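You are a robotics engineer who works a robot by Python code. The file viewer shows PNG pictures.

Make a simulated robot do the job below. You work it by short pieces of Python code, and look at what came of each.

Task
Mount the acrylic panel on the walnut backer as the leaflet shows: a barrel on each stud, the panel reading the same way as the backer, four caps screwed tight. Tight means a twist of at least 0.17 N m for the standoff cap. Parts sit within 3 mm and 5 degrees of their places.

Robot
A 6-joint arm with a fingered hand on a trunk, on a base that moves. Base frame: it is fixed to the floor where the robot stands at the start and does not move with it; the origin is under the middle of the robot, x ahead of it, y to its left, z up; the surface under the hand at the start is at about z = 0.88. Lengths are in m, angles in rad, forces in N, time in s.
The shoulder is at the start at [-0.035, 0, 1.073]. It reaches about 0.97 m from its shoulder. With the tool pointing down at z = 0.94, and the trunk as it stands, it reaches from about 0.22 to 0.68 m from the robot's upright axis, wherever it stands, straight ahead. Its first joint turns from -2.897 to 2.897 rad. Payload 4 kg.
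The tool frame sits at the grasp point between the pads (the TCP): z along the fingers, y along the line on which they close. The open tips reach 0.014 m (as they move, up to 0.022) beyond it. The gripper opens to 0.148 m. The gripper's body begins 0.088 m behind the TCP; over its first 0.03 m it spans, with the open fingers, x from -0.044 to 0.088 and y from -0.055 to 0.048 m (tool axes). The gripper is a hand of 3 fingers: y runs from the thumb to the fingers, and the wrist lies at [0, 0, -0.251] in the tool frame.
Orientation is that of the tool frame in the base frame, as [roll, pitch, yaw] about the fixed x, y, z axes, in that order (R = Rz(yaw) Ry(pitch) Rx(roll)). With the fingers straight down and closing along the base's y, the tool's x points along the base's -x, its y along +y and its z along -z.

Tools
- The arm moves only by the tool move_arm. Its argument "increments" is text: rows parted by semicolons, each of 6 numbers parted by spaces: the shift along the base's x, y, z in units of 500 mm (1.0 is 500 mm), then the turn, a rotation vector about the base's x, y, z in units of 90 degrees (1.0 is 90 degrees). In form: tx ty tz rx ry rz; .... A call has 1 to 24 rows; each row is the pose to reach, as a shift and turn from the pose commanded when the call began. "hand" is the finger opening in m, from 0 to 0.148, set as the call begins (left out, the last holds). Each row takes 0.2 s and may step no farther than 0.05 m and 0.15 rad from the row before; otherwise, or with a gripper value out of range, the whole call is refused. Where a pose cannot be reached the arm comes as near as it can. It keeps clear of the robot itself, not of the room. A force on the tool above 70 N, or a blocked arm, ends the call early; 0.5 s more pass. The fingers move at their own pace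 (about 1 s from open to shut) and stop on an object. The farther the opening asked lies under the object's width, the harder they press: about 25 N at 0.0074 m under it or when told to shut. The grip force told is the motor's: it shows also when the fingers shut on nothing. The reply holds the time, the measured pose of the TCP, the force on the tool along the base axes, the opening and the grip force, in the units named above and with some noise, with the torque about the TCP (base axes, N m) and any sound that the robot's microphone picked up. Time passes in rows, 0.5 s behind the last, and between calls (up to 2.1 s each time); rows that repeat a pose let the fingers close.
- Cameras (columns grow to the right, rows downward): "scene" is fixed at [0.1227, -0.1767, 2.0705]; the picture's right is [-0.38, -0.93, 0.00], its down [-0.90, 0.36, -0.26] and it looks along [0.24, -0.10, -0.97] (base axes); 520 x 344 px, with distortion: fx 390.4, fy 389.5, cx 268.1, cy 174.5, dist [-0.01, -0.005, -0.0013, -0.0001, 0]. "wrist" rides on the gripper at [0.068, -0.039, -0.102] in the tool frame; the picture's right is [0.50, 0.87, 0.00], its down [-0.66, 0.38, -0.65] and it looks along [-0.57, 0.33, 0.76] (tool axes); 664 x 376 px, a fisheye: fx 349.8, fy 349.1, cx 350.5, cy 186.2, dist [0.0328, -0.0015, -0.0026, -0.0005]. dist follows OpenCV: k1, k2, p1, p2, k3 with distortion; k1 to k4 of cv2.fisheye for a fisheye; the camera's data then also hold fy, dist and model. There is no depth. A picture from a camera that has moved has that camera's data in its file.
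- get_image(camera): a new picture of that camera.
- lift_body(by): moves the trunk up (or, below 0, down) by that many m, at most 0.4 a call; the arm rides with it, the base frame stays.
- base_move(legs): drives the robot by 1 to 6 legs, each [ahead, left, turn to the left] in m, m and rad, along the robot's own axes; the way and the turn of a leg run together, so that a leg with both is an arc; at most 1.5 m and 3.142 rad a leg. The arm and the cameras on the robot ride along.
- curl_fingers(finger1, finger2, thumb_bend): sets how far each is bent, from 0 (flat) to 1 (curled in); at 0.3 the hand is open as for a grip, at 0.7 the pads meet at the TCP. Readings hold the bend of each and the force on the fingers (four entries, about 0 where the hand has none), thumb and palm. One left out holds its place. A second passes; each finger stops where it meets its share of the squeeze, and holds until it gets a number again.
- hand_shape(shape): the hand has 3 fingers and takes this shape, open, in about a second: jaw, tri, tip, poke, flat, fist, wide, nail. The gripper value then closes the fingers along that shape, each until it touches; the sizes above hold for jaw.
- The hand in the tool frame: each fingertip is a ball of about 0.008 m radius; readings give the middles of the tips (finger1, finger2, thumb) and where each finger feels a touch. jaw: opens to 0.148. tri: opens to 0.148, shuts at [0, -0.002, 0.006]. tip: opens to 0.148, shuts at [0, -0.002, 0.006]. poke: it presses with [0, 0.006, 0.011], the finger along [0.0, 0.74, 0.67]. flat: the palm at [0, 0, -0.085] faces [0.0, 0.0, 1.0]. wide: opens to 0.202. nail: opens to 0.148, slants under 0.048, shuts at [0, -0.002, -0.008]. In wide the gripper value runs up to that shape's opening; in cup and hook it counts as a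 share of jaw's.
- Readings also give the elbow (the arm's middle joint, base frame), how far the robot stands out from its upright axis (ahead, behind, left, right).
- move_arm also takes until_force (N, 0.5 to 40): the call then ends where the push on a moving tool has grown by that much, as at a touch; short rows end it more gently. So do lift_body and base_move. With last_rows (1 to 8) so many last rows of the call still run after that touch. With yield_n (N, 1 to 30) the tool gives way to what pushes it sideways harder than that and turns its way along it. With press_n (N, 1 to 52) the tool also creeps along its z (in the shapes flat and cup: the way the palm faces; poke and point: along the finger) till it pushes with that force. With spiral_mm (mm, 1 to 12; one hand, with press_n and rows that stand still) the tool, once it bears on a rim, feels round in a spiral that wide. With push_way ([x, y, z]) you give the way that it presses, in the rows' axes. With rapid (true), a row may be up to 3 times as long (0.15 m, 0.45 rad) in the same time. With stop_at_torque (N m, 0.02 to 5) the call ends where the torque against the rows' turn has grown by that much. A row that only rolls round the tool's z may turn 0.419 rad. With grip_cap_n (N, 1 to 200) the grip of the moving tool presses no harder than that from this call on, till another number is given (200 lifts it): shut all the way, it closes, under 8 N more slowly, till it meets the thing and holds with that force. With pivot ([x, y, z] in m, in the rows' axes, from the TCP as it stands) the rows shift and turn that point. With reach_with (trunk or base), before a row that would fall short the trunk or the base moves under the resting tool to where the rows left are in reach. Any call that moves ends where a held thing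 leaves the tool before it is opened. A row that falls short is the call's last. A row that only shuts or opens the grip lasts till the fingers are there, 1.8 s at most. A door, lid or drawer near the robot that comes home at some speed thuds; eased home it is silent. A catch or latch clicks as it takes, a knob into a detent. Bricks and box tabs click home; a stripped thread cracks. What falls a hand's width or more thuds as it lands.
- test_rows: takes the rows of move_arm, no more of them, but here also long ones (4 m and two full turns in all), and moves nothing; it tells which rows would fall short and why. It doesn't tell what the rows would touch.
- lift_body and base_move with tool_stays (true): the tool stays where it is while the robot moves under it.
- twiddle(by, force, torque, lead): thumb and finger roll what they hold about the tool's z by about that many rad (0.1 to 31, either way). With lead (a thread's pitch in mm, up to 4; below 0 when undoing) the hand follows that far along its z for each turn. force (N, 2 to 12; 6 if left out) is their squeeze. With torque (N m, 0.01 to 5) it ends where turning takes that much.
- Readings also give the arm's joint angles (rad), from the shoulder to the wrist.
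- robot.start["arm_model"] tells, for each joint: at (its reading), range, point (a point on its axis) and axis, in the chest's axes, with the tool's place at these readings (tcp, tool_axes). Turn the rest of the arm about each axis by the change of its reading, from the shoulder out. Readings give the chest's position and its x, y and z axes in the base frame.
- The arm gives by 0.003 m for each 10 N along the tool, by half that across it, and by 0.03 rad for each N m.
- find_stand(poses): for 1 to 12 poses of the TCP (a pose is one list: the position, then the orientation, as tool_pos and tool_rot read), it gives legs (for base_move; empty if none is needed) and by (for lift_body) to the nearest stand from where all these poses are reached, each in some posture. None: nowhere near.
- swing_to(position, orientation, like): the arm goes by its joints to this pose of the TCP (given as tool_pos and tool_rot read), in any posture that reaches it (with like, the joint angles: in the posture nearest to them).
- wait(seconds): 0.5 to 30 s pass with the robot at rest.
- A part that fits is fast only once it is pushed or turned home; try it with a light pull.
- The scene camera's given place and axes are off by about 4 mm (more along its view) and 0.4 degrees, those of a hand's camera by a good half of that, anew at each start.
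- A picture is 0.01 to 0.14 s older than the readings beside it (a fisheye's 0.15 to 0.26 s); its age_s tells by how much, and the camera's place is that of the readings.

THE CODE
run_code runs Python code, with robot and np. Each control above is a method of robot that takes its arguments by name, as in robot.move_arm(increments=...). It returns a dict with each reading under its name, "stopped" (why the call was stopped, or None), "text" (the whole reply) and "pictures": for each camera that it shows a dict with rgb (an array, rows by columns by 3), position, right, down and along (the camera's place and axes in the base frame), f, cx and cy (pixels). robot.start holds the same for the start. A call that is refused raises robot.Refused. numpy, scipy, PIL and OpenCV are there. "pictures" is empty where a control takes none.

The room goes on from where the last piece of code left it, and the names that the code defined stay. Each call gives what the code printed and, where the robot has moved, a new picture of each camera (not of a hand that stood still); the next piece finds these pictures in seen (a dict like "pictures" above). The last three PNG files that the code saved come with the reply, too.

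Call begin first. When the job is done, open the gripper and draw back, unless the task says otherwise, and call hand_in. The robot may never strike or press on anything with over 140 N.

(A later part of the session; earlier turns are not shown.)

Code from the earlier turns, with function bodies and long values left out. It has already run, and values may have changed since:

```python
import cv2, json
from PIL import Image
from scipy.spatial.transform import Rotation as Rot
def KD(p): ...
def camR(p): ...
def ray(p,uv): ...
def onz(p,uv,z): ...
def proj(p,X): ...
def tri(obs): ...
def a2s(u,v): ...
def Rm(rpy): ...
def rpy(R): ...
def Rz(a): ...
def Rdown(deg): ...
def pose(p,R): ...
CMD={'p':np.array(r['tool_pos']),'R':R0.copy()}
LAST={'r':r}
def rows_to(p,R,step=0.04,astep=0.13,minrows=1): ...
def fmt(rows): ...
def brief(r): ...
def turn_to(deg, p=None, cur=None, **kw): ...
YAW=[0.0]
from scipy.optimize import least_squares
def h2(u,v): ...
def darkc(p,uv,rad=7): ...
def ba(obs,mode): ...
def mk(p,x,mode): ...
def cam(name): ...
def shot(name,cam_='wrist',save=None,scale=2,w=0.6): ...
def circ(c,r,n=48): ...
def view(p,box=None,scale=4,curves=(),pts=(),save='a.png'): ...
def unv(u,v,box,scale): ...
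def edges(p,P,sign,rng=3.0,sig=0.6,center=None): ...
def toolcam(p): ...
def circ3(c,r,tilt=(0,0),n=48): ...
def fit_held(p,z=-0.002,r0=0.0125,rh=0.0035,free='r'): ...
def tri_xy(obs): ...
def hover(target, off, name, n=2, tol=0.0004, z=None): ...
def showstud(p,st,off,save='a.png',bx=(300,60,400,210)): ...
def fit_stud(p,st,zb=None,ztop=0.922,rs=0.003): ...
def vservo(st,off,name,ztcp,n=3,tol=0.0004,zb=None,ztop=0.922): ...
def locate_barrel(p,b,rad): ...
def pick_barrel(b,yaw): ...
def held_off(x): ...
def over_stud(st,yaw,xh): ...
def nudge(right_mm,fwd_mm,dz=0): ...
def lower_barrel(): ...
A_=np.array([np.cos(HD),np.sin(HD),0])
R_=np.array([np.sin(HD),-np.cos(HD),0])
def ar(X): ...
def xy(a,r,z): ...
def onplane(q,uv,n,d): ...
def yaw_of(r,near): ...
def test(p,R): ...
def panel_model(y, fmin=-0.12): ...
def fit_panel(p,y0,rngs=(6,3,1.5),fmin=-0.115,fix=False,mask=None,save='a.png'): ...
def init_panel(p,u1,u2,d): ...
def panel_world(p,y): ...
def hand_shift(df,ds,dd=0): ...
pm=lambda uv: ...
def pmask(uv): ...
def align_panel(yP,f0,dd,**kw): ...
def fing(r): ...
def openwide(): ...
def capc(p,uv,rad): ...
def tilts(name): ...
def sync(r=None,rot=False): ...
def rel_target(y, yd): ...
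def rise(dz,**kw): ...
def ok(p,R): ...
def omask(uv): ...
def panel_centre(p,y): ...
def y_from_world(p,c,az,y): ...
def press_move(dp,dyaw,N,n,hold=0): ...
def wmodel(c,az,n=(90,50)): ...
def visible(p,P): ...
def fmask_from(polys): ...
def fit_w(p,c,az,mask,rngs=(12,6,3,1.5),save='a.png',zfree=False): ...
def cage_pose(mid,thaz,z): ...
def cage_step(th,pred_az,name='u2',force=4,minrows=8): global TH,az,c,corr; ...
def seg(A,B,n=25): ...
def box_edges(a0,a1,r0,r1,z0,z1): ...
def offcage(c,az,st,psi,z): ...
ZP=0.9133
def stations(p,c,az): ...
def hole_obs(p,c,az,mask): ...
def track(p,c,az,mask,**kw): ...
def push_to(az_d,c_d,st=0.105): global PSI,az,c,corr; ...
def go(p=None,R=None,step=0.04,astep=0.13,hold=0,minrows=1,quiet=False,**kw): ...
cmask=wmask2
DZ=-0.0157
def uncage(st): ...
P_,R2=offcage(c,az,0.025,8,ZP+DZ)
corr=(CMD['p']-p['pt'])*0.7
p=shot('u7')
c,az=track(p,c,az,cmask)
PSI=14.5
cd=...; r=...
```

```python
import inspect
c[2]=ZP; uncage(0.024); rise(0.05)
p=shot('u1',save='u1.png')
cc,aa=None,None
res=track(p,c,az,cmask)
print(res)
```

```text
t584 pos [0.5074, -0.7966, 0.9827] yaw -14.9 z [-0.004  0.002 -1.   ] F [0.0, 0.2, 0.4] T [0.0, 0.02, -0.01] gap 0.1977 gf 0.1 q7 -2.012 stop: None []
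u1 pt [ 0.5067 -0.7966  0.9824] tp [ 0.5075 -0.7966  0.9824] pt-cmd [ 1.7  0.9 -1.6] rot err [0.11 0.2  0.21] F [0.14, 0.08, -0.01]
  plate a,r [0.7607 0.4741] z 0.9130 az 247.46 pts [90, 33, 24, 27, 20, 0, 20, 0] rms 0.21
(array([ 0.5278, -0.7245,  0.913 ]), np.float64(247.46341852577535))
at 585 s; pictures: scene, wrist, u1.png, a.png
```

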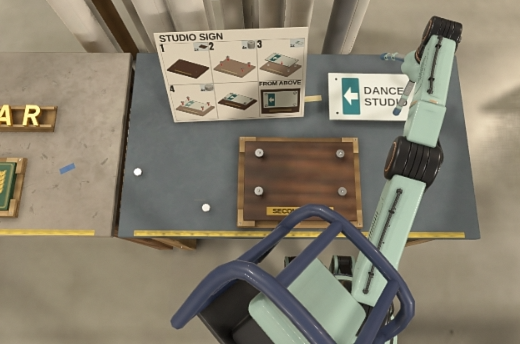

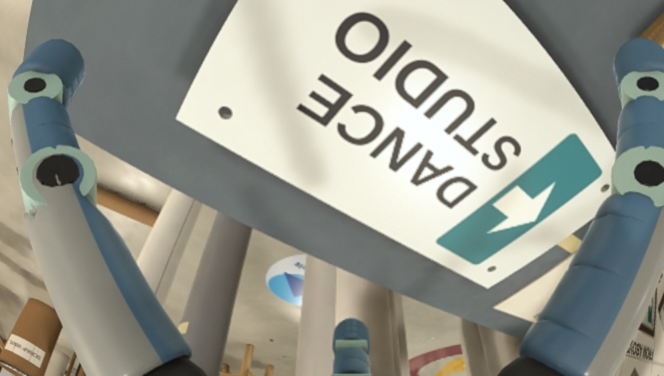

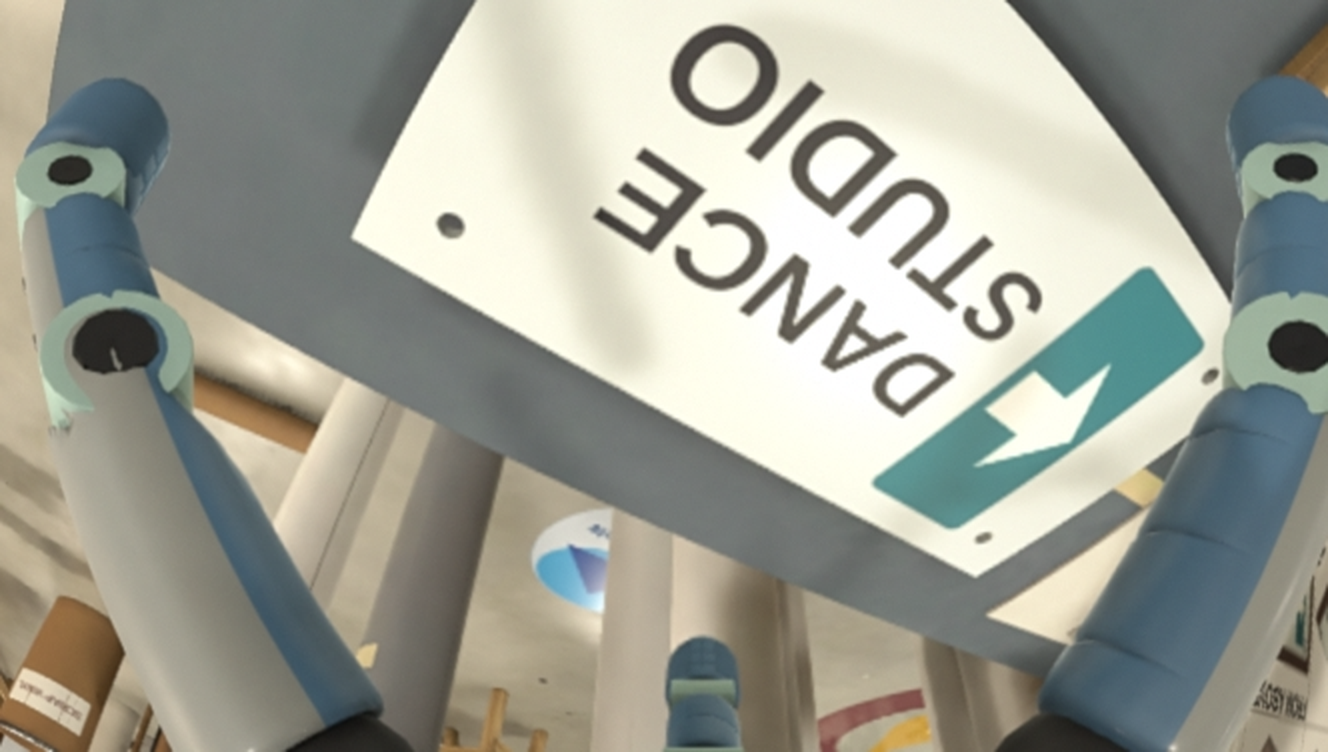

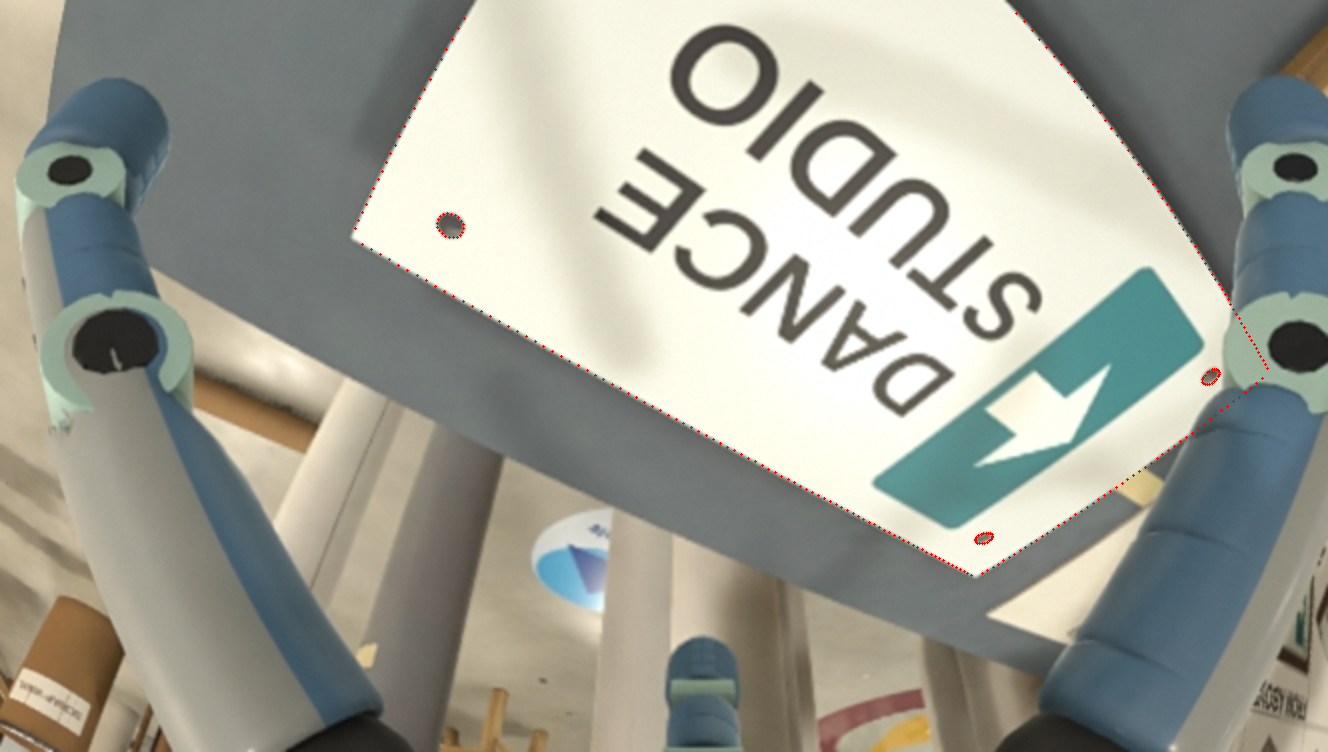

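```python
c,az=res; print(ar(c),az)
am=robot.start['arm_model']; print(am)
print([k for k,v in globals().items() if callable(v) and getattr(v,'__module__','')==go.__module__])
print(LAST['r']['text'])
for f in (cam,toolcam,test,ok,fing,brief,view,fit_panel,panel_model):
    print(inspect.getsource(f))
```

```text
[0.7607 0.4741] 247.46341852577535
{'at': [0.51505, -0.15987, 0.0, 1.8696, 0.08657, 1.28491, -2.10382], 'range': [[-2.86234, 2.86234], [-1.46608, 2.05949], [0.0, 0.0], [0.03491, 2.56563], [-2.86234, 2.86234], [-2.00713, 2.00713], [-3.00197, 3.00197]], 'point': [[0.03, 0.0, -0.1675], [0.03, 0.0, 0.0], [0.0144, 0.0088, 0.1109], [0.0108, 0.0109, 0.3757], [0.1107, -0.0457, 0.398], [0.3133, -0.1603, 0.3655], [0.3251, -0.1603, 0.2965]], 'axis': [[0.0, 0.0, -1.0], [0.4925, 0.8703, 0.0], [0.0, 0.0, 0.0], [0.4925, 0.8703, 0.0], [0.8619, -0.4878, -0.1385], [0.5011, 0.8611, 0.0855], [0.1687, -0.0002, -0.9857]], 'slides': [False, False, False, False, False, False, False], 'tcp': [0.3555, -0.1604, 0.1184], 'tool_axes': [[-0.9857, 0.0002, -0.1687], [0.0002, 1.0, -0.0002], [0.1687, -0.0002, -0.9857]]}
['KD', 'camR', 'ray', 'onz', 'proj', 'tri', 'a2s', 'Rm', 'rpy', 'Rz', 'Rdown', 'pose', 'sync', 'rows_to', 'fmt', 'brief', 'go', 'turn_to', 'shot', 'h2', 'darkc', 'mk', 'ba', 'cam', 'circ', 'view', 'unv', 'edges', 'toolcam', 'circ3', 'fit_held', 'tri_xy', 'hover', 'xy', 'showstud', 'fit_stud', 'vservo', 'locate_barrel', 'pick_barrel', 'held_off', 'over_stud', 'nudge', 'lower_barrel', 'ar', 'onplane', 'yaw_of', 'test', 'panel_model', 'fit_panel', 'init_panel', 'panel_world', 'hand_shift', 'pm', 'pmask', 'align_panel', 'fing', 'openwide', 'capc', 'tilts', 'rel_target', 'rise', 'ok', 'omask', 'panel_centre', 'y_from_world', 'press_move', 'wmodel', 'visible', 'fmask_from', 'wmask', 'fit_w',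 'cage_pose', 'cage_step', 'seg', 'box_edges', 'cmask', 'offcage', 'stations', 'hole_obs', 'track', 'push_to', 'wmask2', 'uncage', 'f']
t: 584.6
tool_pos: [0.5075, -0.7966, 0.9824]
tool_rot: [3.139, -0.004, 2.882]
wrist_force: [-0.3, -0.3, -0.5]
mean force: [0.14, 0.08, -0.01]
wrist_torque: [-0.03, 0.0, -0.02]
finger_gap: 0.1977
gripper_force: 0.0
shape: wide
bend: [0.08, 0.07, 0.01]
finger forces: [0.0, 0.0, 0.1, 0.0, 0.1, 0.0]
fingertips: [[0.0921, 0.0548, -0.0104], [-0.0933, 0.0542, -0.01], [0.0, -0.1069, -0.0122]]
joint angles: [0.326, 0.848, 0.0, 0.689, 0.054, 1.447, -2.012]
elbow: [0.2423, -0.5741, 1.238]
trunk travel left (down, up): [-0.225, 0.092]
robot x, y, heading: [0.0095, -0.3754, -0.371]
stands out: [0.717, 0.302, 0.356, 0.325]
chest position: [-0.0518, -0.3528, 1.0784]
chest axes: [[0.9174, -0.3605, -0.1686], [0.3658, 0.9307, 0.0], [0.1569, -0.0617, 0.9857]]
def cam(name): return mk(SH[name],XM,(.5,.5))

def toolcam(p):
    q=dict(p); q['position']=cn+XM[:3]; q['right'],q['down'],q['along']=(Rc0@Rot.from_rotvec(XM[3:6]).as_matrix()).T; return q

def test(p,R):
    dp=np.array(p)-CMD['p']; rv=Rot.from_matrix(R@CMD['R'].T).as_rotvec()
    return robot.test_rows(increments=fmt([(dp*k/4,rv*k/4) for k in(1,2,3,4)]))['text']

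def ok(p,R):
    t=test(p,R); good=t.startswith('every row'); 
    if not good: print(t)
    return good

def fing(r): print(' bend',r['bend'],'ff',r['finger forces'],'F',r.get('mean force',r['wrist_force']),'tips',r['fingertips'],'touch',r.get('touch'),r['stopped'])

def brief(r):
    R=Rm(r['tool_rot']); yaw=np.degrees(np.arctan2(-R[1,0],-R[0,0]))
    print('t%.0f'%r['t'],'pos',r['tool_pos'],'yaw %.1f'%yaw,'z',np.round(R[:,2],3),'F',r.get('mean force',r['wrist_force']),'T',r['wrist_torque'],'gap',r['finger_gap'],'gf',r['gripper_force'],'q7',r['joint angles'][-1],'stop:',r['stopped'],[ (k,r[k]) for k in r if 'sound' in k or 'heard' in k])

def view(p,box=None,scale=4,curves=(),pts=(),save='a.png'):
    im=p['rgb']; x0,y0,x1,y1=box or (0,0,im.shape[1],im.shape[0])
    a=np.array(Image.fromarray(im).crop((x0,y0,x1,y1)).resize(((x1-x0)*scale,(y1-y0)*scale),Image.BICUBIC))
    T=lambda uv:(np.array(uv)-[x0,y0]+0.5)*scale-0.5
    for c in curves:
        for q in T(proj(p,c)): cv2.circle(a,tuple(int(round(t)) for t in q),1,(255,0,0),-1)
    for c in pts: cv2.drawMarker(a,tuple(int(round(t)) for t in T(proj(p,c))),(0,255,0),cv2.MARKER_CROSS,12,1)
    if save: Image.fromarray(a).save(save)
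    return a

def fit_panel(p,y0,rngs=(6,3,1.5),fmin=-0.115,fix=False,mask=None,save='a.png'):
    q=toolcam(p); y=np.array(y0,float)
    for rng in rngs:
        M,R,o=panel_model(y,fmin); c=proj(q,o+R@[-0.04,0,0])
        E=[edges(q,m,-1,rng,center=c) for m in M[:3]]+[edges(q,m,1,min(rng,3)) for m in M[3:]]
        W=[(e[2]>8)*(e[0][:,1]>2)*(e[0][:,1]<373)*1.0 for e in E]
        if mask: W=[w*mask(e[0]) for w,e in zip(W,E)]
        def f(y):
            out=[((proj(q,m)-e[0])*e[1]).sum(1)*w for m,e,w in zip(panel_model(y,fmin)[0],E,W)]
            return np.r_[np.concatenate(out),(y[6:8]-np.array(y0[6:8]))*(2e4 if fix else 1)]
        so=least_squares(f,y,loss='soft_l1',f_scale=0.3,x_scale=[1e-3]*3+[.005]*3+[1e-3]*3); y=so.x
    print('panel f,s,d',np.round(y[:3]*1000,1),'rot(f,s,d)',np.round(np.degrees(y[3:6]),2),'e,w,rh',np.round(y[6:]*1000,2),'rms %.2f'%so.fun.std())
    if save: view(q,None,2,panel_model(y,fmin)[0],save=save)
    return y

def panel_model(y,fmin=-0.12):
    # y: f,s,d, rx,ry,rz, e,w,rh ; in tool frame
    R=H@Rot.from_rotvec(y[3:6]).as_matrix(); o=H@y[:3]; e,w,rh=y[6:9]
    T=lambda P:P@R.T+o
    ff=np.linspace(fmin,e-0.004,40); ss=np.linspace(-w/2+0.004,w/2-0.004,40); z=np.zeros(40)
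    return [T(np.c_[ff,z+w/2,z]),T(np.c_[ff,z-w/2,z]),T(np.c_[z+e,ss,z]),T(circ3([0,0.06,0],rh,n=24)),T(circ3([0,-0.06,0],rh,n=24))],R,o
at 585 s; pictures: none, as the robot has not moved
```

```python
AT=np.array(am['at']); AP=np.array(am['point']); AX=np.array(am['axis']); RNG=np.array(am['range']); TCP0=np.array(am['tcp']); TA0=np.array(am['tool_axes']).T
def fk(q,cp,CR):
    R=np.eye(3); t=np.zeros(3); pts=[]
    for i in range(7):
        pts.append(cp+CR@(R@AP[i]+t))
        if i==2: continue
        Ri=Rot.from_rotvec(AX[i]/np.linalg.norm(AX[i])*(q[i]-AT[i])).as_matrix()
        t=R@(AP[i]-Ri@AP[i])+t; R=R@Ri
    return cp+CR@(R@TCP0+t),CR@R@TA0,np.array(pts)
rd=LAST['r']; cp=np.array(rd['chest position']); CR=np.array(rd['chest axes']).T
P_,R2,pts=fk(rd['joint angles'],cp,CR); print(P_,rd['tool_pos'],np.round(R2-Rm(rd['tool_rot']),3),pts)
def ik(p,R,cp,CR,q0):
    idx=[0,1,3,4,5,6]
    def f(x):
        q=np.zeros(7); q[idx]=x; P,Rr,_=fk(q,cp,CR); return np.r_[P-p,0.3*Rot.from_matrix(Rr@R.T).as_rotvec()]
    so=least_squares(f,np.clip(np.array(q0)[idx],RNG[idx,0]+1e-3,RNG[idx,1]-1e-3),bounds=(RNG[idx,0],RNG[idx,1])); q=np.zeros(7); q[idx]=so.x
    return q,np.linalg.norm(so.fun)
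def Rside(th,hd=-22.3,roll=0):
    a=np.radians(hd); t=np.radians(th); f=np.array([np.cos(a),np.sin(a),0]); Z=np.array([0,0,1.])
    z=f*np.cos(t)-Z*np.sin(t); y=-f*np.sin(t)-Z*np.cos(t); R=np.c_[np.cross(y,z),y,z]
    return R@Rz(np.radians(roll))
rng_=np.random.default_rng(0)
for ab,rb in((0.149,0.345),(0.05,0.345),(-0.03,0.345),(-0.10,0.345)):
  cp2=cp+xy(ab,rb,0)-xy(0.149,0.345,0)
  for nm,pp,th in(('pre',xy(0.62,0.474,0.93),18),('pick',xy(0.72,0.474,0.908),18),('carry',xy(0.68,0.474,1.02),0),('place',xy(0.46,0.22,0.97),5),('place2',xy(0.46,0.22,0.935),18),('back',xy(0.39,0.22,0.94),18)):
    sols=[]
    for k in range(12):
        q,e=ik(pp,Rside(th),cp2,CR,rng_.uniform(RNG[:,0],RNG[:,1]+1e-9)*[0.2,1,1,1,1,1,1])
        if e<1e-3 and not any(np.abs(q-s).max()<0.05 for s in sols): sols.append(q)
    print(ab,nm,[np.round(s,2).tolist() for s in sols])
```

```text
[ 0.5061 -0.7956  0.9838] [0.5075, -0.7966, 0.9824] [[ 0.     0.002  0.001]
 [ 0.002 -0.001 -0.002]
 [-0.001 -0.002 -0.   ]] [[-0.0506 -0.3533  0.9082]
 [-0.0243 -0.3636  1.0733]
 [ 0.0507 -0.4221  1.1332]
 [ 0.2402 -0.5728  1.2405]
 [ 0.3289 -0.6453  1.2642]
 [ 0.5068 -0.7959  1.2345]
 [ 0.5066 -0.7958  1.1645]]
0.149 pre [[0.44, 0.48, 0.0, 2.49, 2.7, 1.27, 0.08]]
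0.149 pick [[0.33, 0.6, 0.0, 2.19, 2.79, 1.09, 0.12]]
0.149 carry [[0.39, 0.46, 0.0, 2.36, 2.77, 1.45, 0.11]]
0.149 place []
0.149 place2 []
0.149 back []
0.05 pre [[0.34, 0.54, 0.0, 2.21, 2.77, 1.05, 0.14], [0.34, 0.54, 0.0, 2.21, -0.37, -1.05, -3.0]]
0.05 pick [[0.27, 0.7, 0.0, 1.86, 2.81, 0.87, 0.18], [0.27, 0.7, 0.0, 1.86, -0.33, -0.87, -2.96]]
0.05 carry [[0.3, 0.56, 0.0, 2.06, 2.84, 1.24, 0.15], [0.3, 0.56, 0.0, 2.06, -0.3, -1.24, -2.99]]
0.05 place []
0.05 place2 []
0.05 back []
-0.03 pre [[0.28, 0.63, 0.0, 1.94, 2.8, 0.88, 0.19], [0.28, 0.63, 0.0, 1.94, -0.35, -0.88, -2.95]]
-0.03 pick [[0.23, 0.82, 0.0, 1.55, -0.35, -0.68, -2.9], [0.23, 0.82, 0.0, 1.55, 2.79, 0.68, 0.25]]
-0.03 carry [[0.26, 0.67, 0.0, 1.78, 2.86, 1.06, 0.18], [0.26, 0.67, 0.0, 1.78, -0.28, -1.06, -2.96]]
-0.03 place [[-0.41, 0.54, 0.0, 2.46, -2.72, 1.52, -0.06]]
-0.03 place2 [[-0.4, 0.47, 0.0, 2.44, -2.7, 1.22, -0.1]]
-0.03 back []
-0.1 pre [[0.25, 0.73, 0.0, 1.69, 2.79, 0.72, 0.24], [0.25, 0.73, 0.0, 1.69, -0.35, -0.72, -2.9]]
-0.1 pick [[0.21, 0.96, 0.0, 1.21, 2.72, 0.49, 0.35], [0.21, 0.96, 0.0, 1.21, -0.42, -0.49, -2.79]]
-0.1 carry [[0.23, 0.79, 0.0, 1.49, -0.27, -0.9, -2.93]]
-0.1 place [[-0.34, 0.57, 0.0, 2.26, -2.78, 1.36, -0.11]]
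-0.1 place2 [[-0.33, 0.52, 0.0, 2.24, -2.75, 1.07, -0.14], [-0.33, 0.52, 0.0, 2.24, 0.39, -1.07, 3.0]]
-0.1 back [[-0.4, 0.45, 0.0, 2.44, -2.7, 1.2, -0.1]]
at 585 s; pictures: none, as the robot has not moved
```

```python
PS=(('pre',xy(0.62,0.474,0.95),20),('pick',xy(0.72,0.474,0.908),20),('carry',xy(0.68,0.474,1.02),0),('carry-',xy(0.68,0.474,1.02),-10),('place-',xy(0.46,0.22,1.03),-10),('place',xy(0.46,0.22,0.97),3),('place2',xy(0.46,0.22,0.93),22),('back',xy(0.39,0.22,0.94),18))
for ab in(-0.15,-0.10,-0.05,0.0):
  for rb in(-0.05,0.0,0.05,0.10,0.55,0.6,0.65):
    cp2=cp+xy(ab,rb,0)-xy(0.149,0.345,0); s=1 if rb<0.3 else -1
    q=np.array([0.4*s,0.7,0,1.7,2.5*s,1.0,0.3*s]); Q=[]; E=[]
    for nm,pp,th in PS:
        q,e=ik(pp,Rside(th),cp2,CR,q); Q.append(q); E.append(e)
    Q=np.array(Q); idx=[0,1,3,4,5,6]; mg=np.minimum(Q-RNG[:,0],RNG[:,1]-Q)[:,idx].min(0)
    print(ab,rb,'err %.3f'%max(E),'margins',np.round(mg,2),'min q4 %.2f min|q6| %.2f'%(Q[:,3].min(),np.abs(Q[:,5]).min()))
```

```text
-0.15 -0.05 err 0.237 margins [2.05 0.4  0.   0.66 0.7  1.06] min q4 0.03 min|q6| 0.48
-0.15 0.0 err 0.264 margins [2.12 0.38 0.   0.59 0.71 0.98] min q4 0.03 min|q6| 0.47
-0.15 0.05 err 0.289 margins [2.19 0.35 0.   0.48 0.72 0.86] min q4 0.03 min|q6| 0.46
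-0.15 0.1 err 0.311 margins [2.27 0.31 0.   0.32 0.75 0.69] min q4 0.03 min|q6| 0.44
-0.15 0.55 err 0.022 margins [2.1  0.98 0.65 0.   0.59 2.42] min q4 0.92 min|q6| 0.27
-0.15 0.6 err 0.007 margins [2.03 0.95 0.79 0.   0.62 2.31] min q4 0.86 min|q6| 0.28
-0.15 0.65 err 0.000 margins [1.97 0.9  0.72 0.05 0.66 2.03] min q4 0.75 min|q6| 0.30
-0.1 -0.05 err 0.263 margins [1.98 0.38 0.   0.69 0.57 1.12] min q4 0.03 min|q6| 0.56
-0.1 0.0 err 0.291 margins [2.04 0.35 0.   0.62 0.57 1.05] min q4 0.03 min|q6| 0.55
-0.1 0.05 err 0.318 margins [2.11 0.31 0.   0.52 0.58 0.95] min q4 0.03 min|q6| 0.55
-0.1 0.1 err 0.343 margins [2.2  0.27 0.   0.36 0.6  0.78] min q4 0.03 min|q6| 0.53
-0.1 0.55 err 0.024 margins [2.02 1.13 0.53 0.   0.5  2.49] min q4 1.24 min|q6| 0.44
-0.1 0.6 err 0.008 margins [1.95 1.1  0.67 0.   0.53 2.39] min q4 1.20 min|q6| 0.45
-0.1 0.65 err 0.000 margins [1.9  1.07 0.82 0.04 0.56 2.27] min q4 1.12 min|q6| 0.45
-0.05 -0.05 err 0.285 margins [1.89 0.36 0.   0.72 0.44 1.18] min q4 0.03 min|q6| 0.64
-0.05 0.0 err 0.316 margins [1.96 0.32 0.   0.66 0.44 1.13] min q4 0.03 min|q6| 0.65
-0.05 0.05 err 0.000 margins [2.12 0.78 0.05 0.19 0.29 1.64] min q4 0.56 min|q6| 0.62
-0.05 0.1 err 0.008 margins [2.18 0.93 0.   0.06 0.26 1.94] min q4 0.87 min|q6| 0.60
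-0.05 0.55 err 0.024 margins [1.93 1.23 0.42 0.   0.41 2.55] min q4 1.49 min|q6| 0.58
-0.05 0.6 err 0.007 margins [1.87 1.21 0.56 0.   0.44 2.45] min q4 1.45 min|q6| 0.58
-0.05 0.65 err 0.000 margins [1.81 1.18 0.72 0.05 0.47 2.34] min q4 1.39 min|q6| 0.58
0.0 -0.05 err 0.306 margins [1.81 0.33 0.   0.75 0.32 1.25] min q4 0.03 min|q6| 0.74
0.0 0.0 err 0.000 margins [2.01 0.82 0.04 0.38 0.23 1.72] min q4 0.66 min|q6| 0.72
0.0 0.05 err 0.019 margins [2.07 0.96 0.   0.27 0.19 1.98] min q4 0.96 min|q6| 0.70
0.0 0.1 err 0.046 margins [2.13 1.06 0.   0.13 0.14 2.16] min q4 1.16 min|q6| 0.69
0.0 0.55 err 0.022 margins [1.83 1.32 0.33 0.   0.32 2.61] min q4 1.70 min|q6| 0.70
0.0 0.6 err 0.004 margins [1.77 1.3  0.48 0.   0.36 2.51] min q4 1.66 min|q6| 0.70
0.0 0.65 err 0.000 margins [1.72 1.26 0.58 0.07 0.39 2.41] min q4 1.61 min|q6| 0.70
at 585 s; pictures: none, as the robot has not moved
```

```python
YAW[0]=yaw_of(LAST['r'],-15); print(YAW)
rise(0.10)
r=robot.hand_shape(shape='tri'); LAST['r']=r
go(hand=0.10,hold=3)
P_=xy(0.42,0.66,1.16)
go(P_)
turn_to(-215)
p=shot('back1',save='back1.png')
```

```text
[np.float64(-14.873563443296748)]
t: 586.3
tool_pos: [0.5056, -0.796, 1.0606]
tool_rot: [-3.14, 0.002, 2.881]
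wrist_force: [0.3, -0.5, 0.6]
wrist_torque: [-0.04, 0.02, 0.02]
finger_gap: 0.1977
gripper_force: 0.0
shape: wide
bend: [0.08, 0.07, 0.01]
finger forces: [0.1, 0.0, 0.1, 0.1, 0.0, 0.0]
fingertips: [[0.0921, 0.0548, -0.0104], [-0.0933, 0.0542, -0.01], [0.0, -0.1069, -0.0122]]
joint angles: [0.335, 1.005, 0.0, 0.143, 0.056, 1.833, -2.0]
elbow: [0.2537, -0.5924, 1.1845]
out of reach, approached as far as the arm can: row 6 (row 6: the arm is stretched; short by 0.008 m and 0.0 rad)
joints allow a turn about the tool's z of: [4.887, -0.873]
trunk travel left (down, up): [-0.225, 0.092]
robot x, y, heading: [0.0095, -0.3754, -0.371]
stands out: [0.715, 0.303, 0.356, 0.326]
chest position: [-0.0518, -0.354, 1.0788]
chest axes: [[0.9174, -0.3606, -0.1684], [0.3658, 0.9307, 0.0], [0.1567, -0.0615, 0.9857]]
Traceback (most recent call last):
  File "code79", line 2, in <module>
    rise(0.10)
    ~~~~^^^^^^
  File "code52", line 6, in rise
    r=go([CMD['p'][0],CMD['p'][1],tgt[2]],step=0.015,**kw)
  File "code68", line 13, in go
    print(r['text']); sync(r,True); raise RuntimeError('fell short')
                                    ^^^^^^^^^^^^^^^^^^^^^^^^^^^^^^^^
RuntimeError: fell short
at 586 s; pictures: scene, wrist
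```

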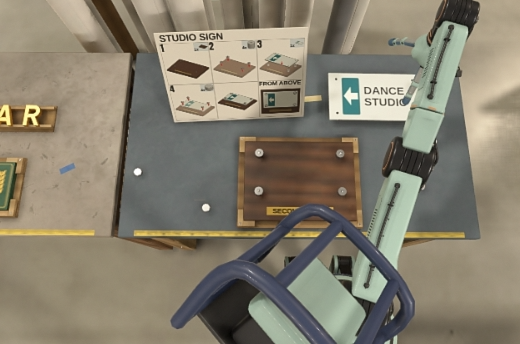

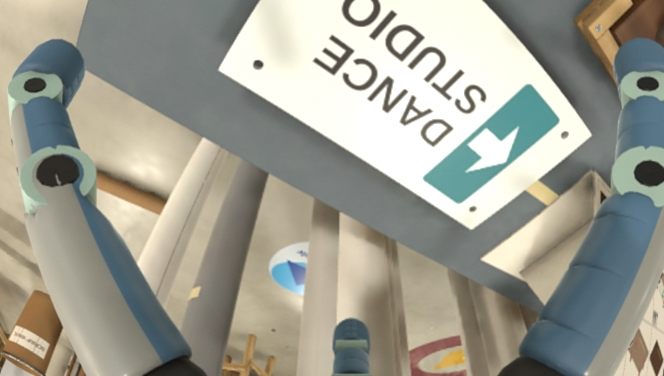

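```python
P_=xy(0.44,0.66,1.06)
go(P_,Rdown(YAW[0]))
r=robot.hand_shape(shape='tri'); LAST['r']=r
go(hand=0.10,hold=3)
turn_to(-215)
p=shot('back1',save='back1.png')
```

```text
t589 pos [0.1583, -0.776, 1.0597] yaw -14.9 z [ 0.004 -0.002 -1.   ] F [-0.1, 0.0, -0.1] T [-0.02, 0.01, 0.0] gap 0.1977 gf 0.0 q7 -2.595 stop: None []
t592 pos [0.1588, -0.7759, 1.0598] yaw -15.0 z [-0.    -0.001 -1.   ] F [0.02, -0.04, -0.04] T [-0.01, -0.01, 0.03] gap 0.099 gf 0.2 q7 -2.59 stop: None []
t596 pos [0.1609, -0.7769, 1.0603] yaw -115.3 z [-0.002  0.008 -1.   ] F [-1.0, 0.1, -0.5] T [0.02, -0.01, -0.01] gap 0.0991 gf 0.0 q7 -0.841 stop: None []
t599 pos [0.1597, -0.776, 1.0605] yaw 144.8 z [-0.001 -0.001 -1.   ] F [-0.4, -0.4, 0.3] T [-0.01, -0.02, -0.02] gap 0.0991 gf 0.1 q7 0.904 stop: None []
back1 pt [ 0.1596 -0.7766  1.0594] tp [ 0.1595 -0.7765  1.0604] pt-cmd [-1.2  0.2 -0.6] rot err [-0.12  0.02 -0.  ] F [0.39, 0.06, -0.11]
at 599 s; pictures: scene, wrist, back1.png
```

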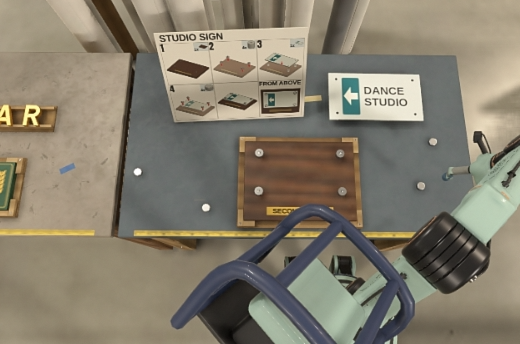

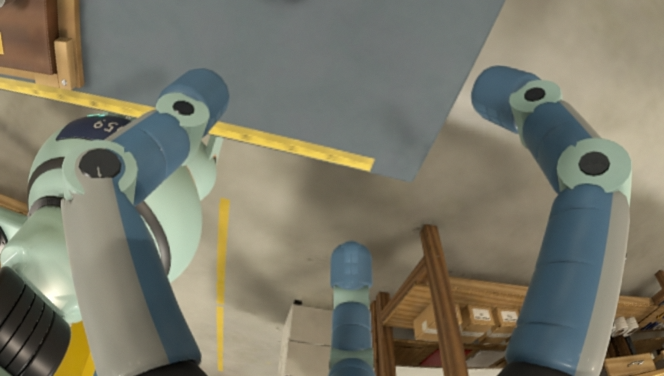

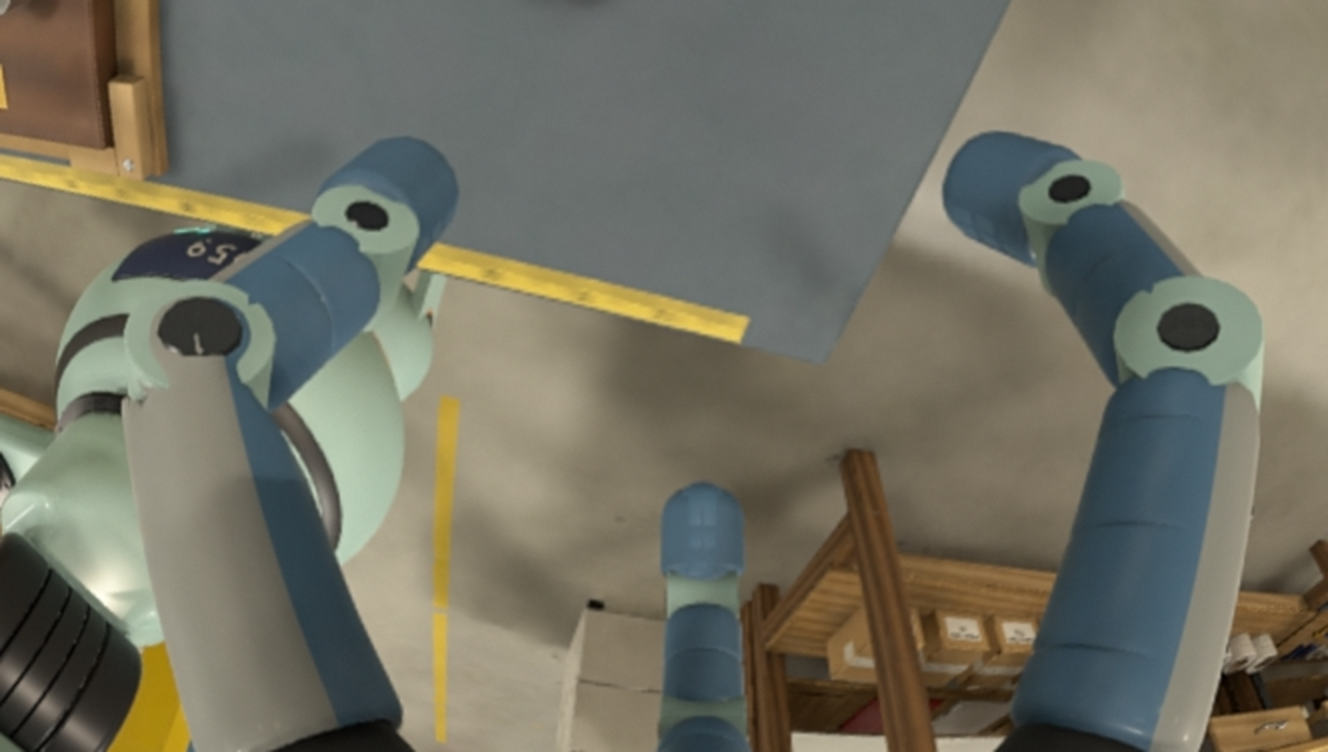

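```python
def floormap(p,save,a0=-1.4,a1=0.6,r0=-1.0,r1=1.6,res_=0.003):
    aa,rr=np.meshgrid(np.arange(a1,a0,-res_),np.arange(r0,r1,res_),indexing='ij')
    P=aa[...,None]*np.r_[A_[:2],0]+rr[...,None]*np.r_[R_[:2],0]
    uv=proj(p,P.reshape(-1,3)).reshape(aa.shape+(2,)).astype(np.float32)
    im=cv2.remap(p['rgb'],uv[...,0],uv[...,1],cv2.INTER_LINEAR); im[((P-p['position'])@p['along'])<0.05]=0
    for a in np.arange(-1.25,0.6,0.25):
        y=int((a1-a)/res_); cv2.line(im,(0,y),(im.shape[1],y),(255,0,0),1); cv2.putText(im,'%.2f'%a,(2,y-2),0,0.45,(255,255,0))
    for r_ in np.arange(-0.75,1.6,0.25):
        x=int((r_-r0)/res_); cv2.line(im,(x,0),(x,im.shape[0]),(255,0,0),1); cv2.putText(im,'%.2f'%r_,(x+2,14),0,0.45,(255,255,0))
    Image.fromarray(im).save(save)
floormap(p,'f1.png')
for pp in (xy(0.53,0.4,1.08),xy(0.53,0.15,1.08),xy(0.45,-0.1,1.08)):
    go(pp,quiet=True)
turn_to(-240)
p=shot('back2',save='back2.png'); floormap(p,'f2.png')
```

```text
t: 605.8
tool_pos: [0.4574, -0.0781, 1.0809]
tool_rot: [-3.14, 0.011, -0.804]
wrist_force: [0.5, 0.7, -0.8]
wrist_torque: [-0.05, 0.02, -0.01]
finger_gap: 0.0991
gripper_force: 0.1
shape: tri
bend: [0.43, 0.43, 0.44]
finger forces: [0.0, 0.1, 0.1, 0.0, 0.1, 0.0]
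fingertips: [[0.0498, 0.0282, 0.0063], [-0.0492, 0.0291, 0.0059], [-0.0002, -0.0587, 0.0062]]
joint angles: [-0.977, 0.408, 0.0, 1.318, -0.134, 1.321, 3.005]
elbow: [0.18, -0.2778, 1.3786]
out of reach, approached as far as the arm can: row 3 (row 3: joint 6 at its end (1 is at the shoulder); short by 0.003 m and 0.14 rad)
joints allow a turn about the tool's z of: [0.0, -5.934]
trunk travel left (down, up): [-0.225, 0.092]
robot x, y, heading: [0.0095, -0.3754, -0.371]
stands out: [0.417, 0.302, 0.52, 0.26]
chest position: [-0.0513, -0.3542, 1.079]
chest axes: [[0.9174, -0.3605, -0.1687], [0.3658, 0.9307, 0.0], [0.157, -0.0617, 0.9857]]
Traceback (most recent call last):
  File "code81", line 14, in <module>
    turn_to(-240)
    ~~~~~~~^^^^^^
  File "code4", line 35, in turn_to
    r=go(p0+(p-p0)*(i+1)/n,Rdown(cur+(deg-cur)*(i+1)/n),**kw)
  File "code68", line 13, in go
    print(r['text']); sync(r,True); raise RuntimeError('fell short')
                                    ^^^^^^^^^^^^^^^^^^^^^^^^^^^^^^^^
RuntimeError: fell short
at 606 s; pictures: scene, wrist, f1.png
```

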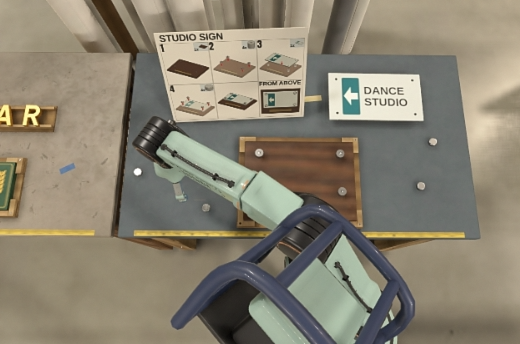

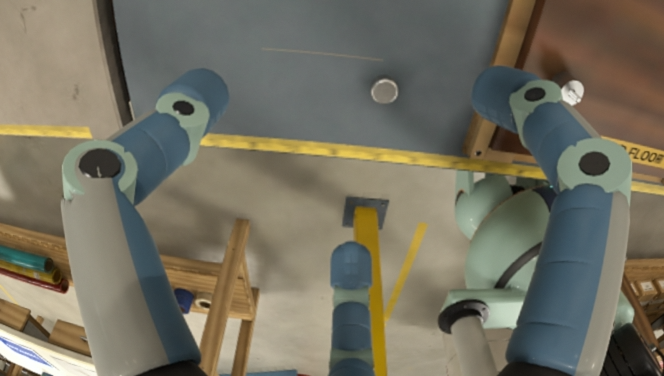

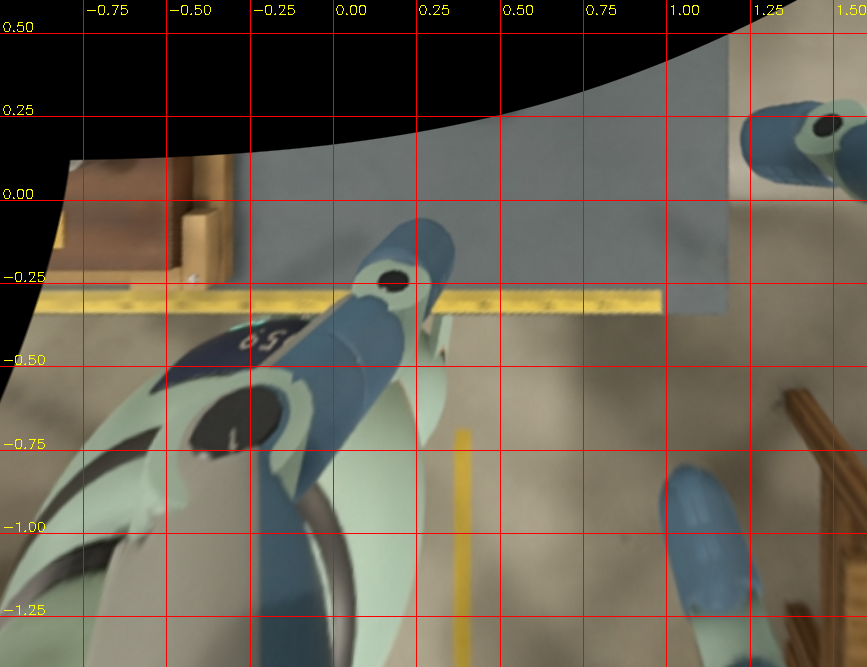

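```python
YAW[0]=yaw_of(LAST['r'],-225); print(YAW)
turn_to(-212,p=xy(0.45,-0.1,1.08))
p=shot('back2',save='back2.png'); floormap(p,'f2.png',a0=-1.8,r0=-1.3,r1=1.3)
```

```text
[np.float64(-226.06580672851817)]
t607 pos [0.4536, -0.076, 1.0789] yaw 148.0 z [ 0.002 -0.002 -1.   ] F [-0.2, -0.2, -0.4] T [0.0, 0.0, -0.01] gap 0.0991 gf 0.1 q7 2.777 stop: None []
back2 pt [ 0.4533 -0.076   1.0789] tp [ 0.4536 -0.076   1.0789] pt-cmd [-1.4 -0.2 -1.1] rot err [-0.11 -0.05 -0.16] F [-0.1, -0.13, -0.19]
at 607 s; pictures: scene, wrist, back2.png, f2.png
```

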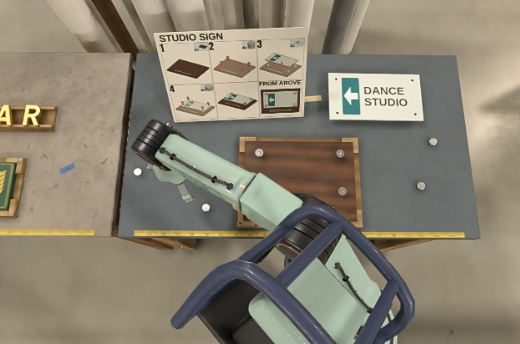

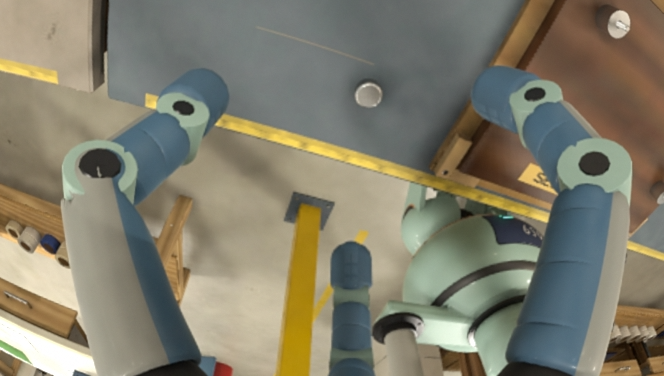

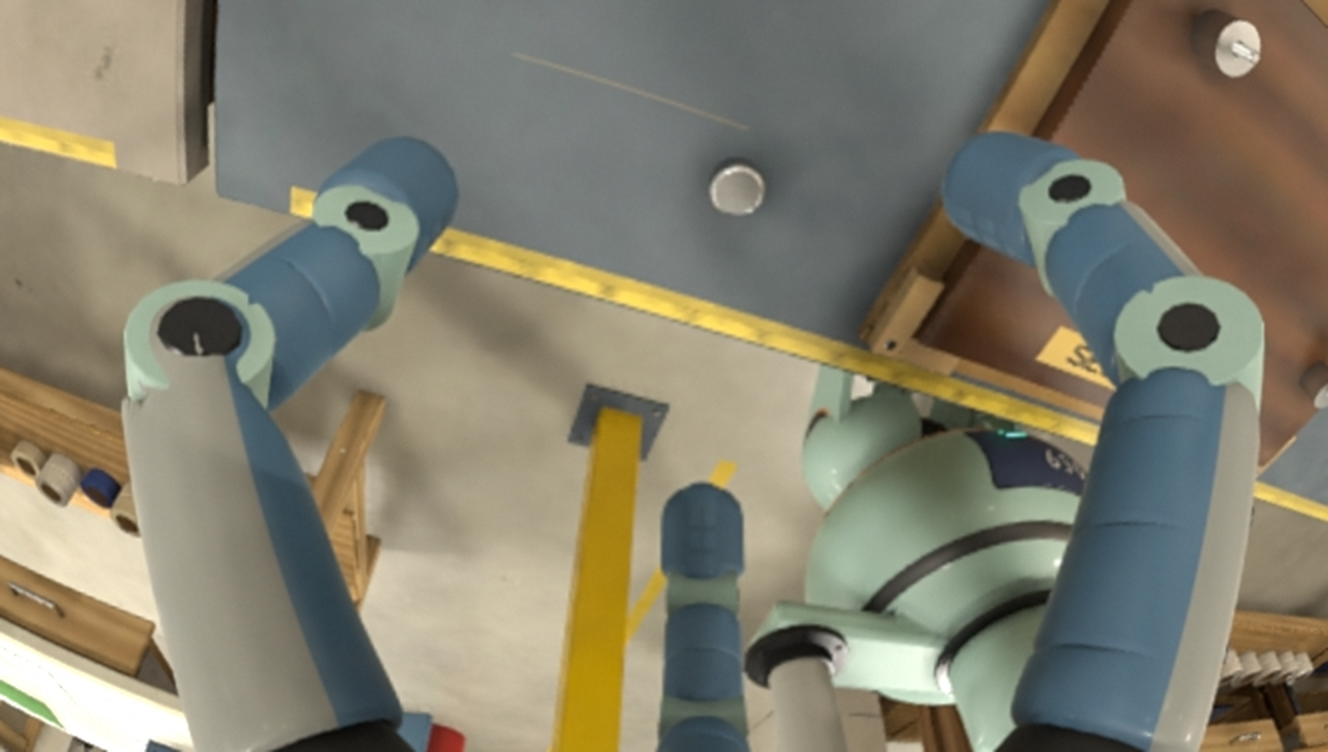

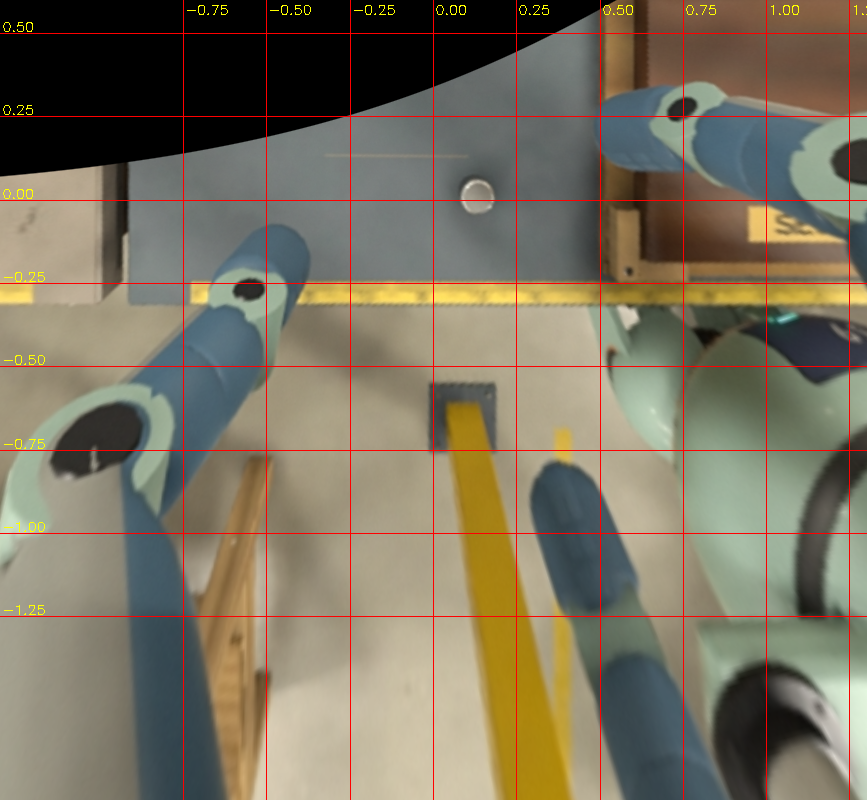

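```python
for br in 'AB':
 for ab in(-0.08,-0.03,0.02,0.07):
  for rb in(0.66,0.70,0.75,0.80):
    cp2=cp+xy(ab,rb,0)-xy(0.149,0.345,0); s=-1
    q=np.array([0.4*s,0.7,0,1.7,2.5*s,1.0,0.3*s]) if br=='A' else np.array([-0.4,0.7,0,1.7,0.6,-1.0,2.7]); Q=[]; E=[]; EL=[]
    for nm,pp,th in PS:
        q,e=ik(pp,Rside(th),cp2,CR,q); Q.append(q); E.append(e); EL.append(fk(q,cp2,CR)[2][3][2])
    Q=np.array(Q); idx=[0,1,3,4,5,6]; mg=np.minimum(Q-RNG[:,0],RNG[:,1]-Q)[:,idx].min(0)
    print(br,ab,rb,'err %.3f'%max(E),'margins',np.round(mg,2),'min q4 %.2f min|q6| %.2f elbow z>%.2f'%(Q[:,3].min(),np.abs(Q[:,5]).min(),min(EL)))
```

```text
A -0.08 0.66 err 0.000 margins [1.85 1.11 0.81 0.06 0.53 2.28] min q4 1.22 min|q6| 0.51 elbow z>1.20
A -0.08 0.7 err 0.000 margins [1.81 1.07 0.94 0.13 0.56 2.18] min q4 1.14 min|q6| 0.51 elbow z>1.19
A -0.08 0.75 err 0.000 margins [1.77 1.01 0.98 0.22 0.61 2.04] min q4 1.02 min|q6| 0.52 elbow z>1.17
A -0.08 0.8 err 0.000 margins [1.74 0.9  0.81 0.3  0.67 1.86] min q4 0.84 min|q6| 0.53 elbow z>1.14
A -0.03 0.66 err 0.000 margins [1.77 1.21 0.7  0.08 0.45 2.35] min q4 1.46 min|q6| 0.63 elbow z>1.24
A -0.03 0.7 err 0.000 margins [1.73 1.16 0.76 0.15 0.48 2.26] min q4 1.40 min|q6| 0.63 elbow z>1.23
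A -0.03 0.75 err 0.000 margins [1.7  1.07 0.86 0.23 0.52 2.12] min q4 1.29 min|q6| 0.63 elbow z>1.21
A -0.03 0.8 err 0.000 margins [1.67 0.96 0.97 0.31 0.57 1.97] min q4 1.10 min|q6| 0.64 elbow z>1.18
A 0.02 0.66 err 0.000 margins [1.68 1.25 0.53 0.1  0.37 2.41] min q4 1.67 min|q6| 0.75 elbow z>1.27
A 0.02 0.7 err 0.000 margins [1.65 1.19 0.6  0.17 0.4  2.32] min q4 1.61 min|q6| 0.74 elbow z>1.26
A 0.02 0.75 err 0.000 margins [1.62 1.11 0.69 0.25 0.44 2.2 ] min q4 1.46 min|q6| 0.74 elbow z>1.23
A 0.02 0.8 err 0.000 margins [1.59 1.   0.81 0.33 0.48 2.05] min q4 1.22 min|q6| 0.74 elbow z>1.20
A 0.07 0.66 err 0.000 margins [1.58 1.26 0.38 0.13 0.3  2.46] min q4 1.85 min|q6| 0.86 elbow z>1.28
A 0.07 0.7 err 0.000 margins [1.55 1.21 0.45 0.21 0.33 2.37] min q4 1.74 min|q6| 0.85 elbow z>1.27
A 0.07 0.75 err 0.000 margins [1.53 1.13 0.55 0.29 0.36 2.25] min q4 1.55 min|q6| 0.84 elbow z>1.24
A 0.07 0.8 err 0.000 margins [1.51 1.03 0.67 0.36 0.4  2.12] min q4 1.32 min|q6| 0.84 elbow z>1.21
B -0.08 0.66 err 0.000 margins [1.85 1.11 0.81 1.65 0.53 0.12] min q4 1.22 min|q6| 0.51 elbow z>1.20
B -0.08 0.7 err 0.000 margins [1.81 1.07 0.94 1.56 0.56 0.18] min q4 1.14 min|q6| 0.51 elbow z>1.19
B -0.08 0.75 err 0.000 margins [1.77 1.01 0.98 1.45 0.61 0.26] min q4 1.02 min|q6| 0.52 elbow z>1.17
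B -0.08 0.8 err 0.000 margins [1.74 0.9  0.81 1.33 0.67 0.36] min q4 0.84 min|q6| 0.53 elbow z>1.14
B -0.03 0.66 err 0.000 margins [1.77 1.21 0.69 1.61 0.45 0.09] min q4 1.46 min|q6| 0.63 elbow z>1.24
B -0.03 0.7 err 0.000 margins [1.73 1.16 0.76 1.55 0.48 0.15] min q4 1.40 min|q6| 0.63 elbow z>1.23
B -0.03 0.75 err 0.000 margins [1.7  1.07 0.86 1.46 0.52 0.22] min q4 1.29 min|q6| 0.63 elbow z>1.22
B -0.03 0.8 err 0.000 margins [1.67 0.96 0.97 1.36 0.57 0.31] min q4 1.10 min|q6| 0.64 elbow z>1.18
B 0.02 0.66 err 0.000 margins [1.68 1.25 0.53 1.55 0.37 0.07] min q4 1.67 min|q6| 0.75 elbow z>1.27
B 0.02 0.7 err 0.000 margins [1.65 1.19 0.6  1.5  0.4  0.12] min q4 1.61 min|q6| 0.74 elbow z>1.26
B 0.02 0.75 err 0.000 margins [1.62 1.11 0.69 1.44 0.44 0.19] min q4 1.46 min|q6| 0.74 elbow z>1.23
B 0.02 0.8 err 0.000 margins [1.59 1.   0.81 1.36 0.48 0.27] min q4 1.23 min|q6| 0.74 elbow z>1.20
B 0.07 0.66 err 0.000 margins [1.58 1.26 0.38 1.47 0.3  0.04] min q4 1.85 min|q6| 0.86 elbow z>1.28
B 0.07 0.7 err 0.000 margins [1.55 1.21 0.45 1.43 0.33 0.09] min q4 1.74 min|q6| 0.85 elbow z>1.27
B 0.07 0.75 err 0.000 margins [1.53 1.13 0.55 1.38 0.36 0.16] min q4 1.55 min|q6| 0.84 elbow z>1.24
B 0.07 0.8 err 0.000 margins [1.51 1.03 0.67 1.34 0.4  0.23] min q4 1.32 min|q6| 0.84 elbow z>1.21
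at 607 s; pictures: none, as the robot has not moved
```

```python
turn_to(-100,p=xy(0.55,0.05,1.10))
go(xy(0.60,0.25,1.10))
r=robot.base_move(legs=[[-0.20,0,0],[0,-0.415,0]]); print(r['text'])
r=robot.wait(seconds=1.5); LAST['r']=r; sync(r,True); YAW[0]=yaw_of(r,-100)
print(ar(np.r_[r['robot x, y, heading'][:2],0]),ar(CMD['p']),YAW)
```

```text
t611 pos [0.4918, -0.2537, 1.0987] yaw -100.0 z [ 0.001  0.012 -1.   ] F [0.3, -0.4, 0.0] T [0.0, 0.0, 0.01] gap 0.0991 gf 0.1 q7 0.459 stop: None []
t612 pos [0.4602, -0.4548, 1.0986] yaw -100.2 z [-0.001  0.011 -1.   ] F [-1.6, -0.6, 0.0] T [0.0, 0.0, 0.0] gap 0.0991 gf 0.1 q7 0.014 stop: None []
t: 617.4
tool_pos: [0.1239, -0.7746, 1.0981]
tool_rot: [-3.139, -0.009, 1.384]
wrist_force: [0.2, 0.3, 0.2]
wrist_torque: [0.01, -0.02, -0.03]
finger_gap: 0.0991
gripper_force: 0.1
shape: tri
bend: [0.43, 0.43, 0.44]
finger forces: [0.1, 0.0, 0.1, 0.0, 0.1, 0.0]
fingertips: [[0.0498, 0.0282, 0.0063], [-0.0492, 0.0291, 0.0059], [-0.0002, -0.0587, 0.0062]]
joint angles: [-0.208, 0.15, 0.0, 1.562, -0.028, 1.264, 0.017]
elbow: [-0.211, -0.718, 1.4156]
trunk travel left (down, up): [-0.225, 0.092]
robot x, y, heading: [-0.3293, -0.6939, -0.381]
stands out: [0.51, 0.302, 0.355, 0.26]
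chest position: [-0.3881, -0.669, 1.0788]
chest axes: [[0.9146, -0.3674, -0.1686], [0.3729, 0.9279, 0.0006], [0.1562, -0.0634, 0.9857]]
[-0.0454  0.7663] [0.4052 0.6697] [np.float64(-100.70264115389406)]
at 619 s; pictures: scene, wrist
```

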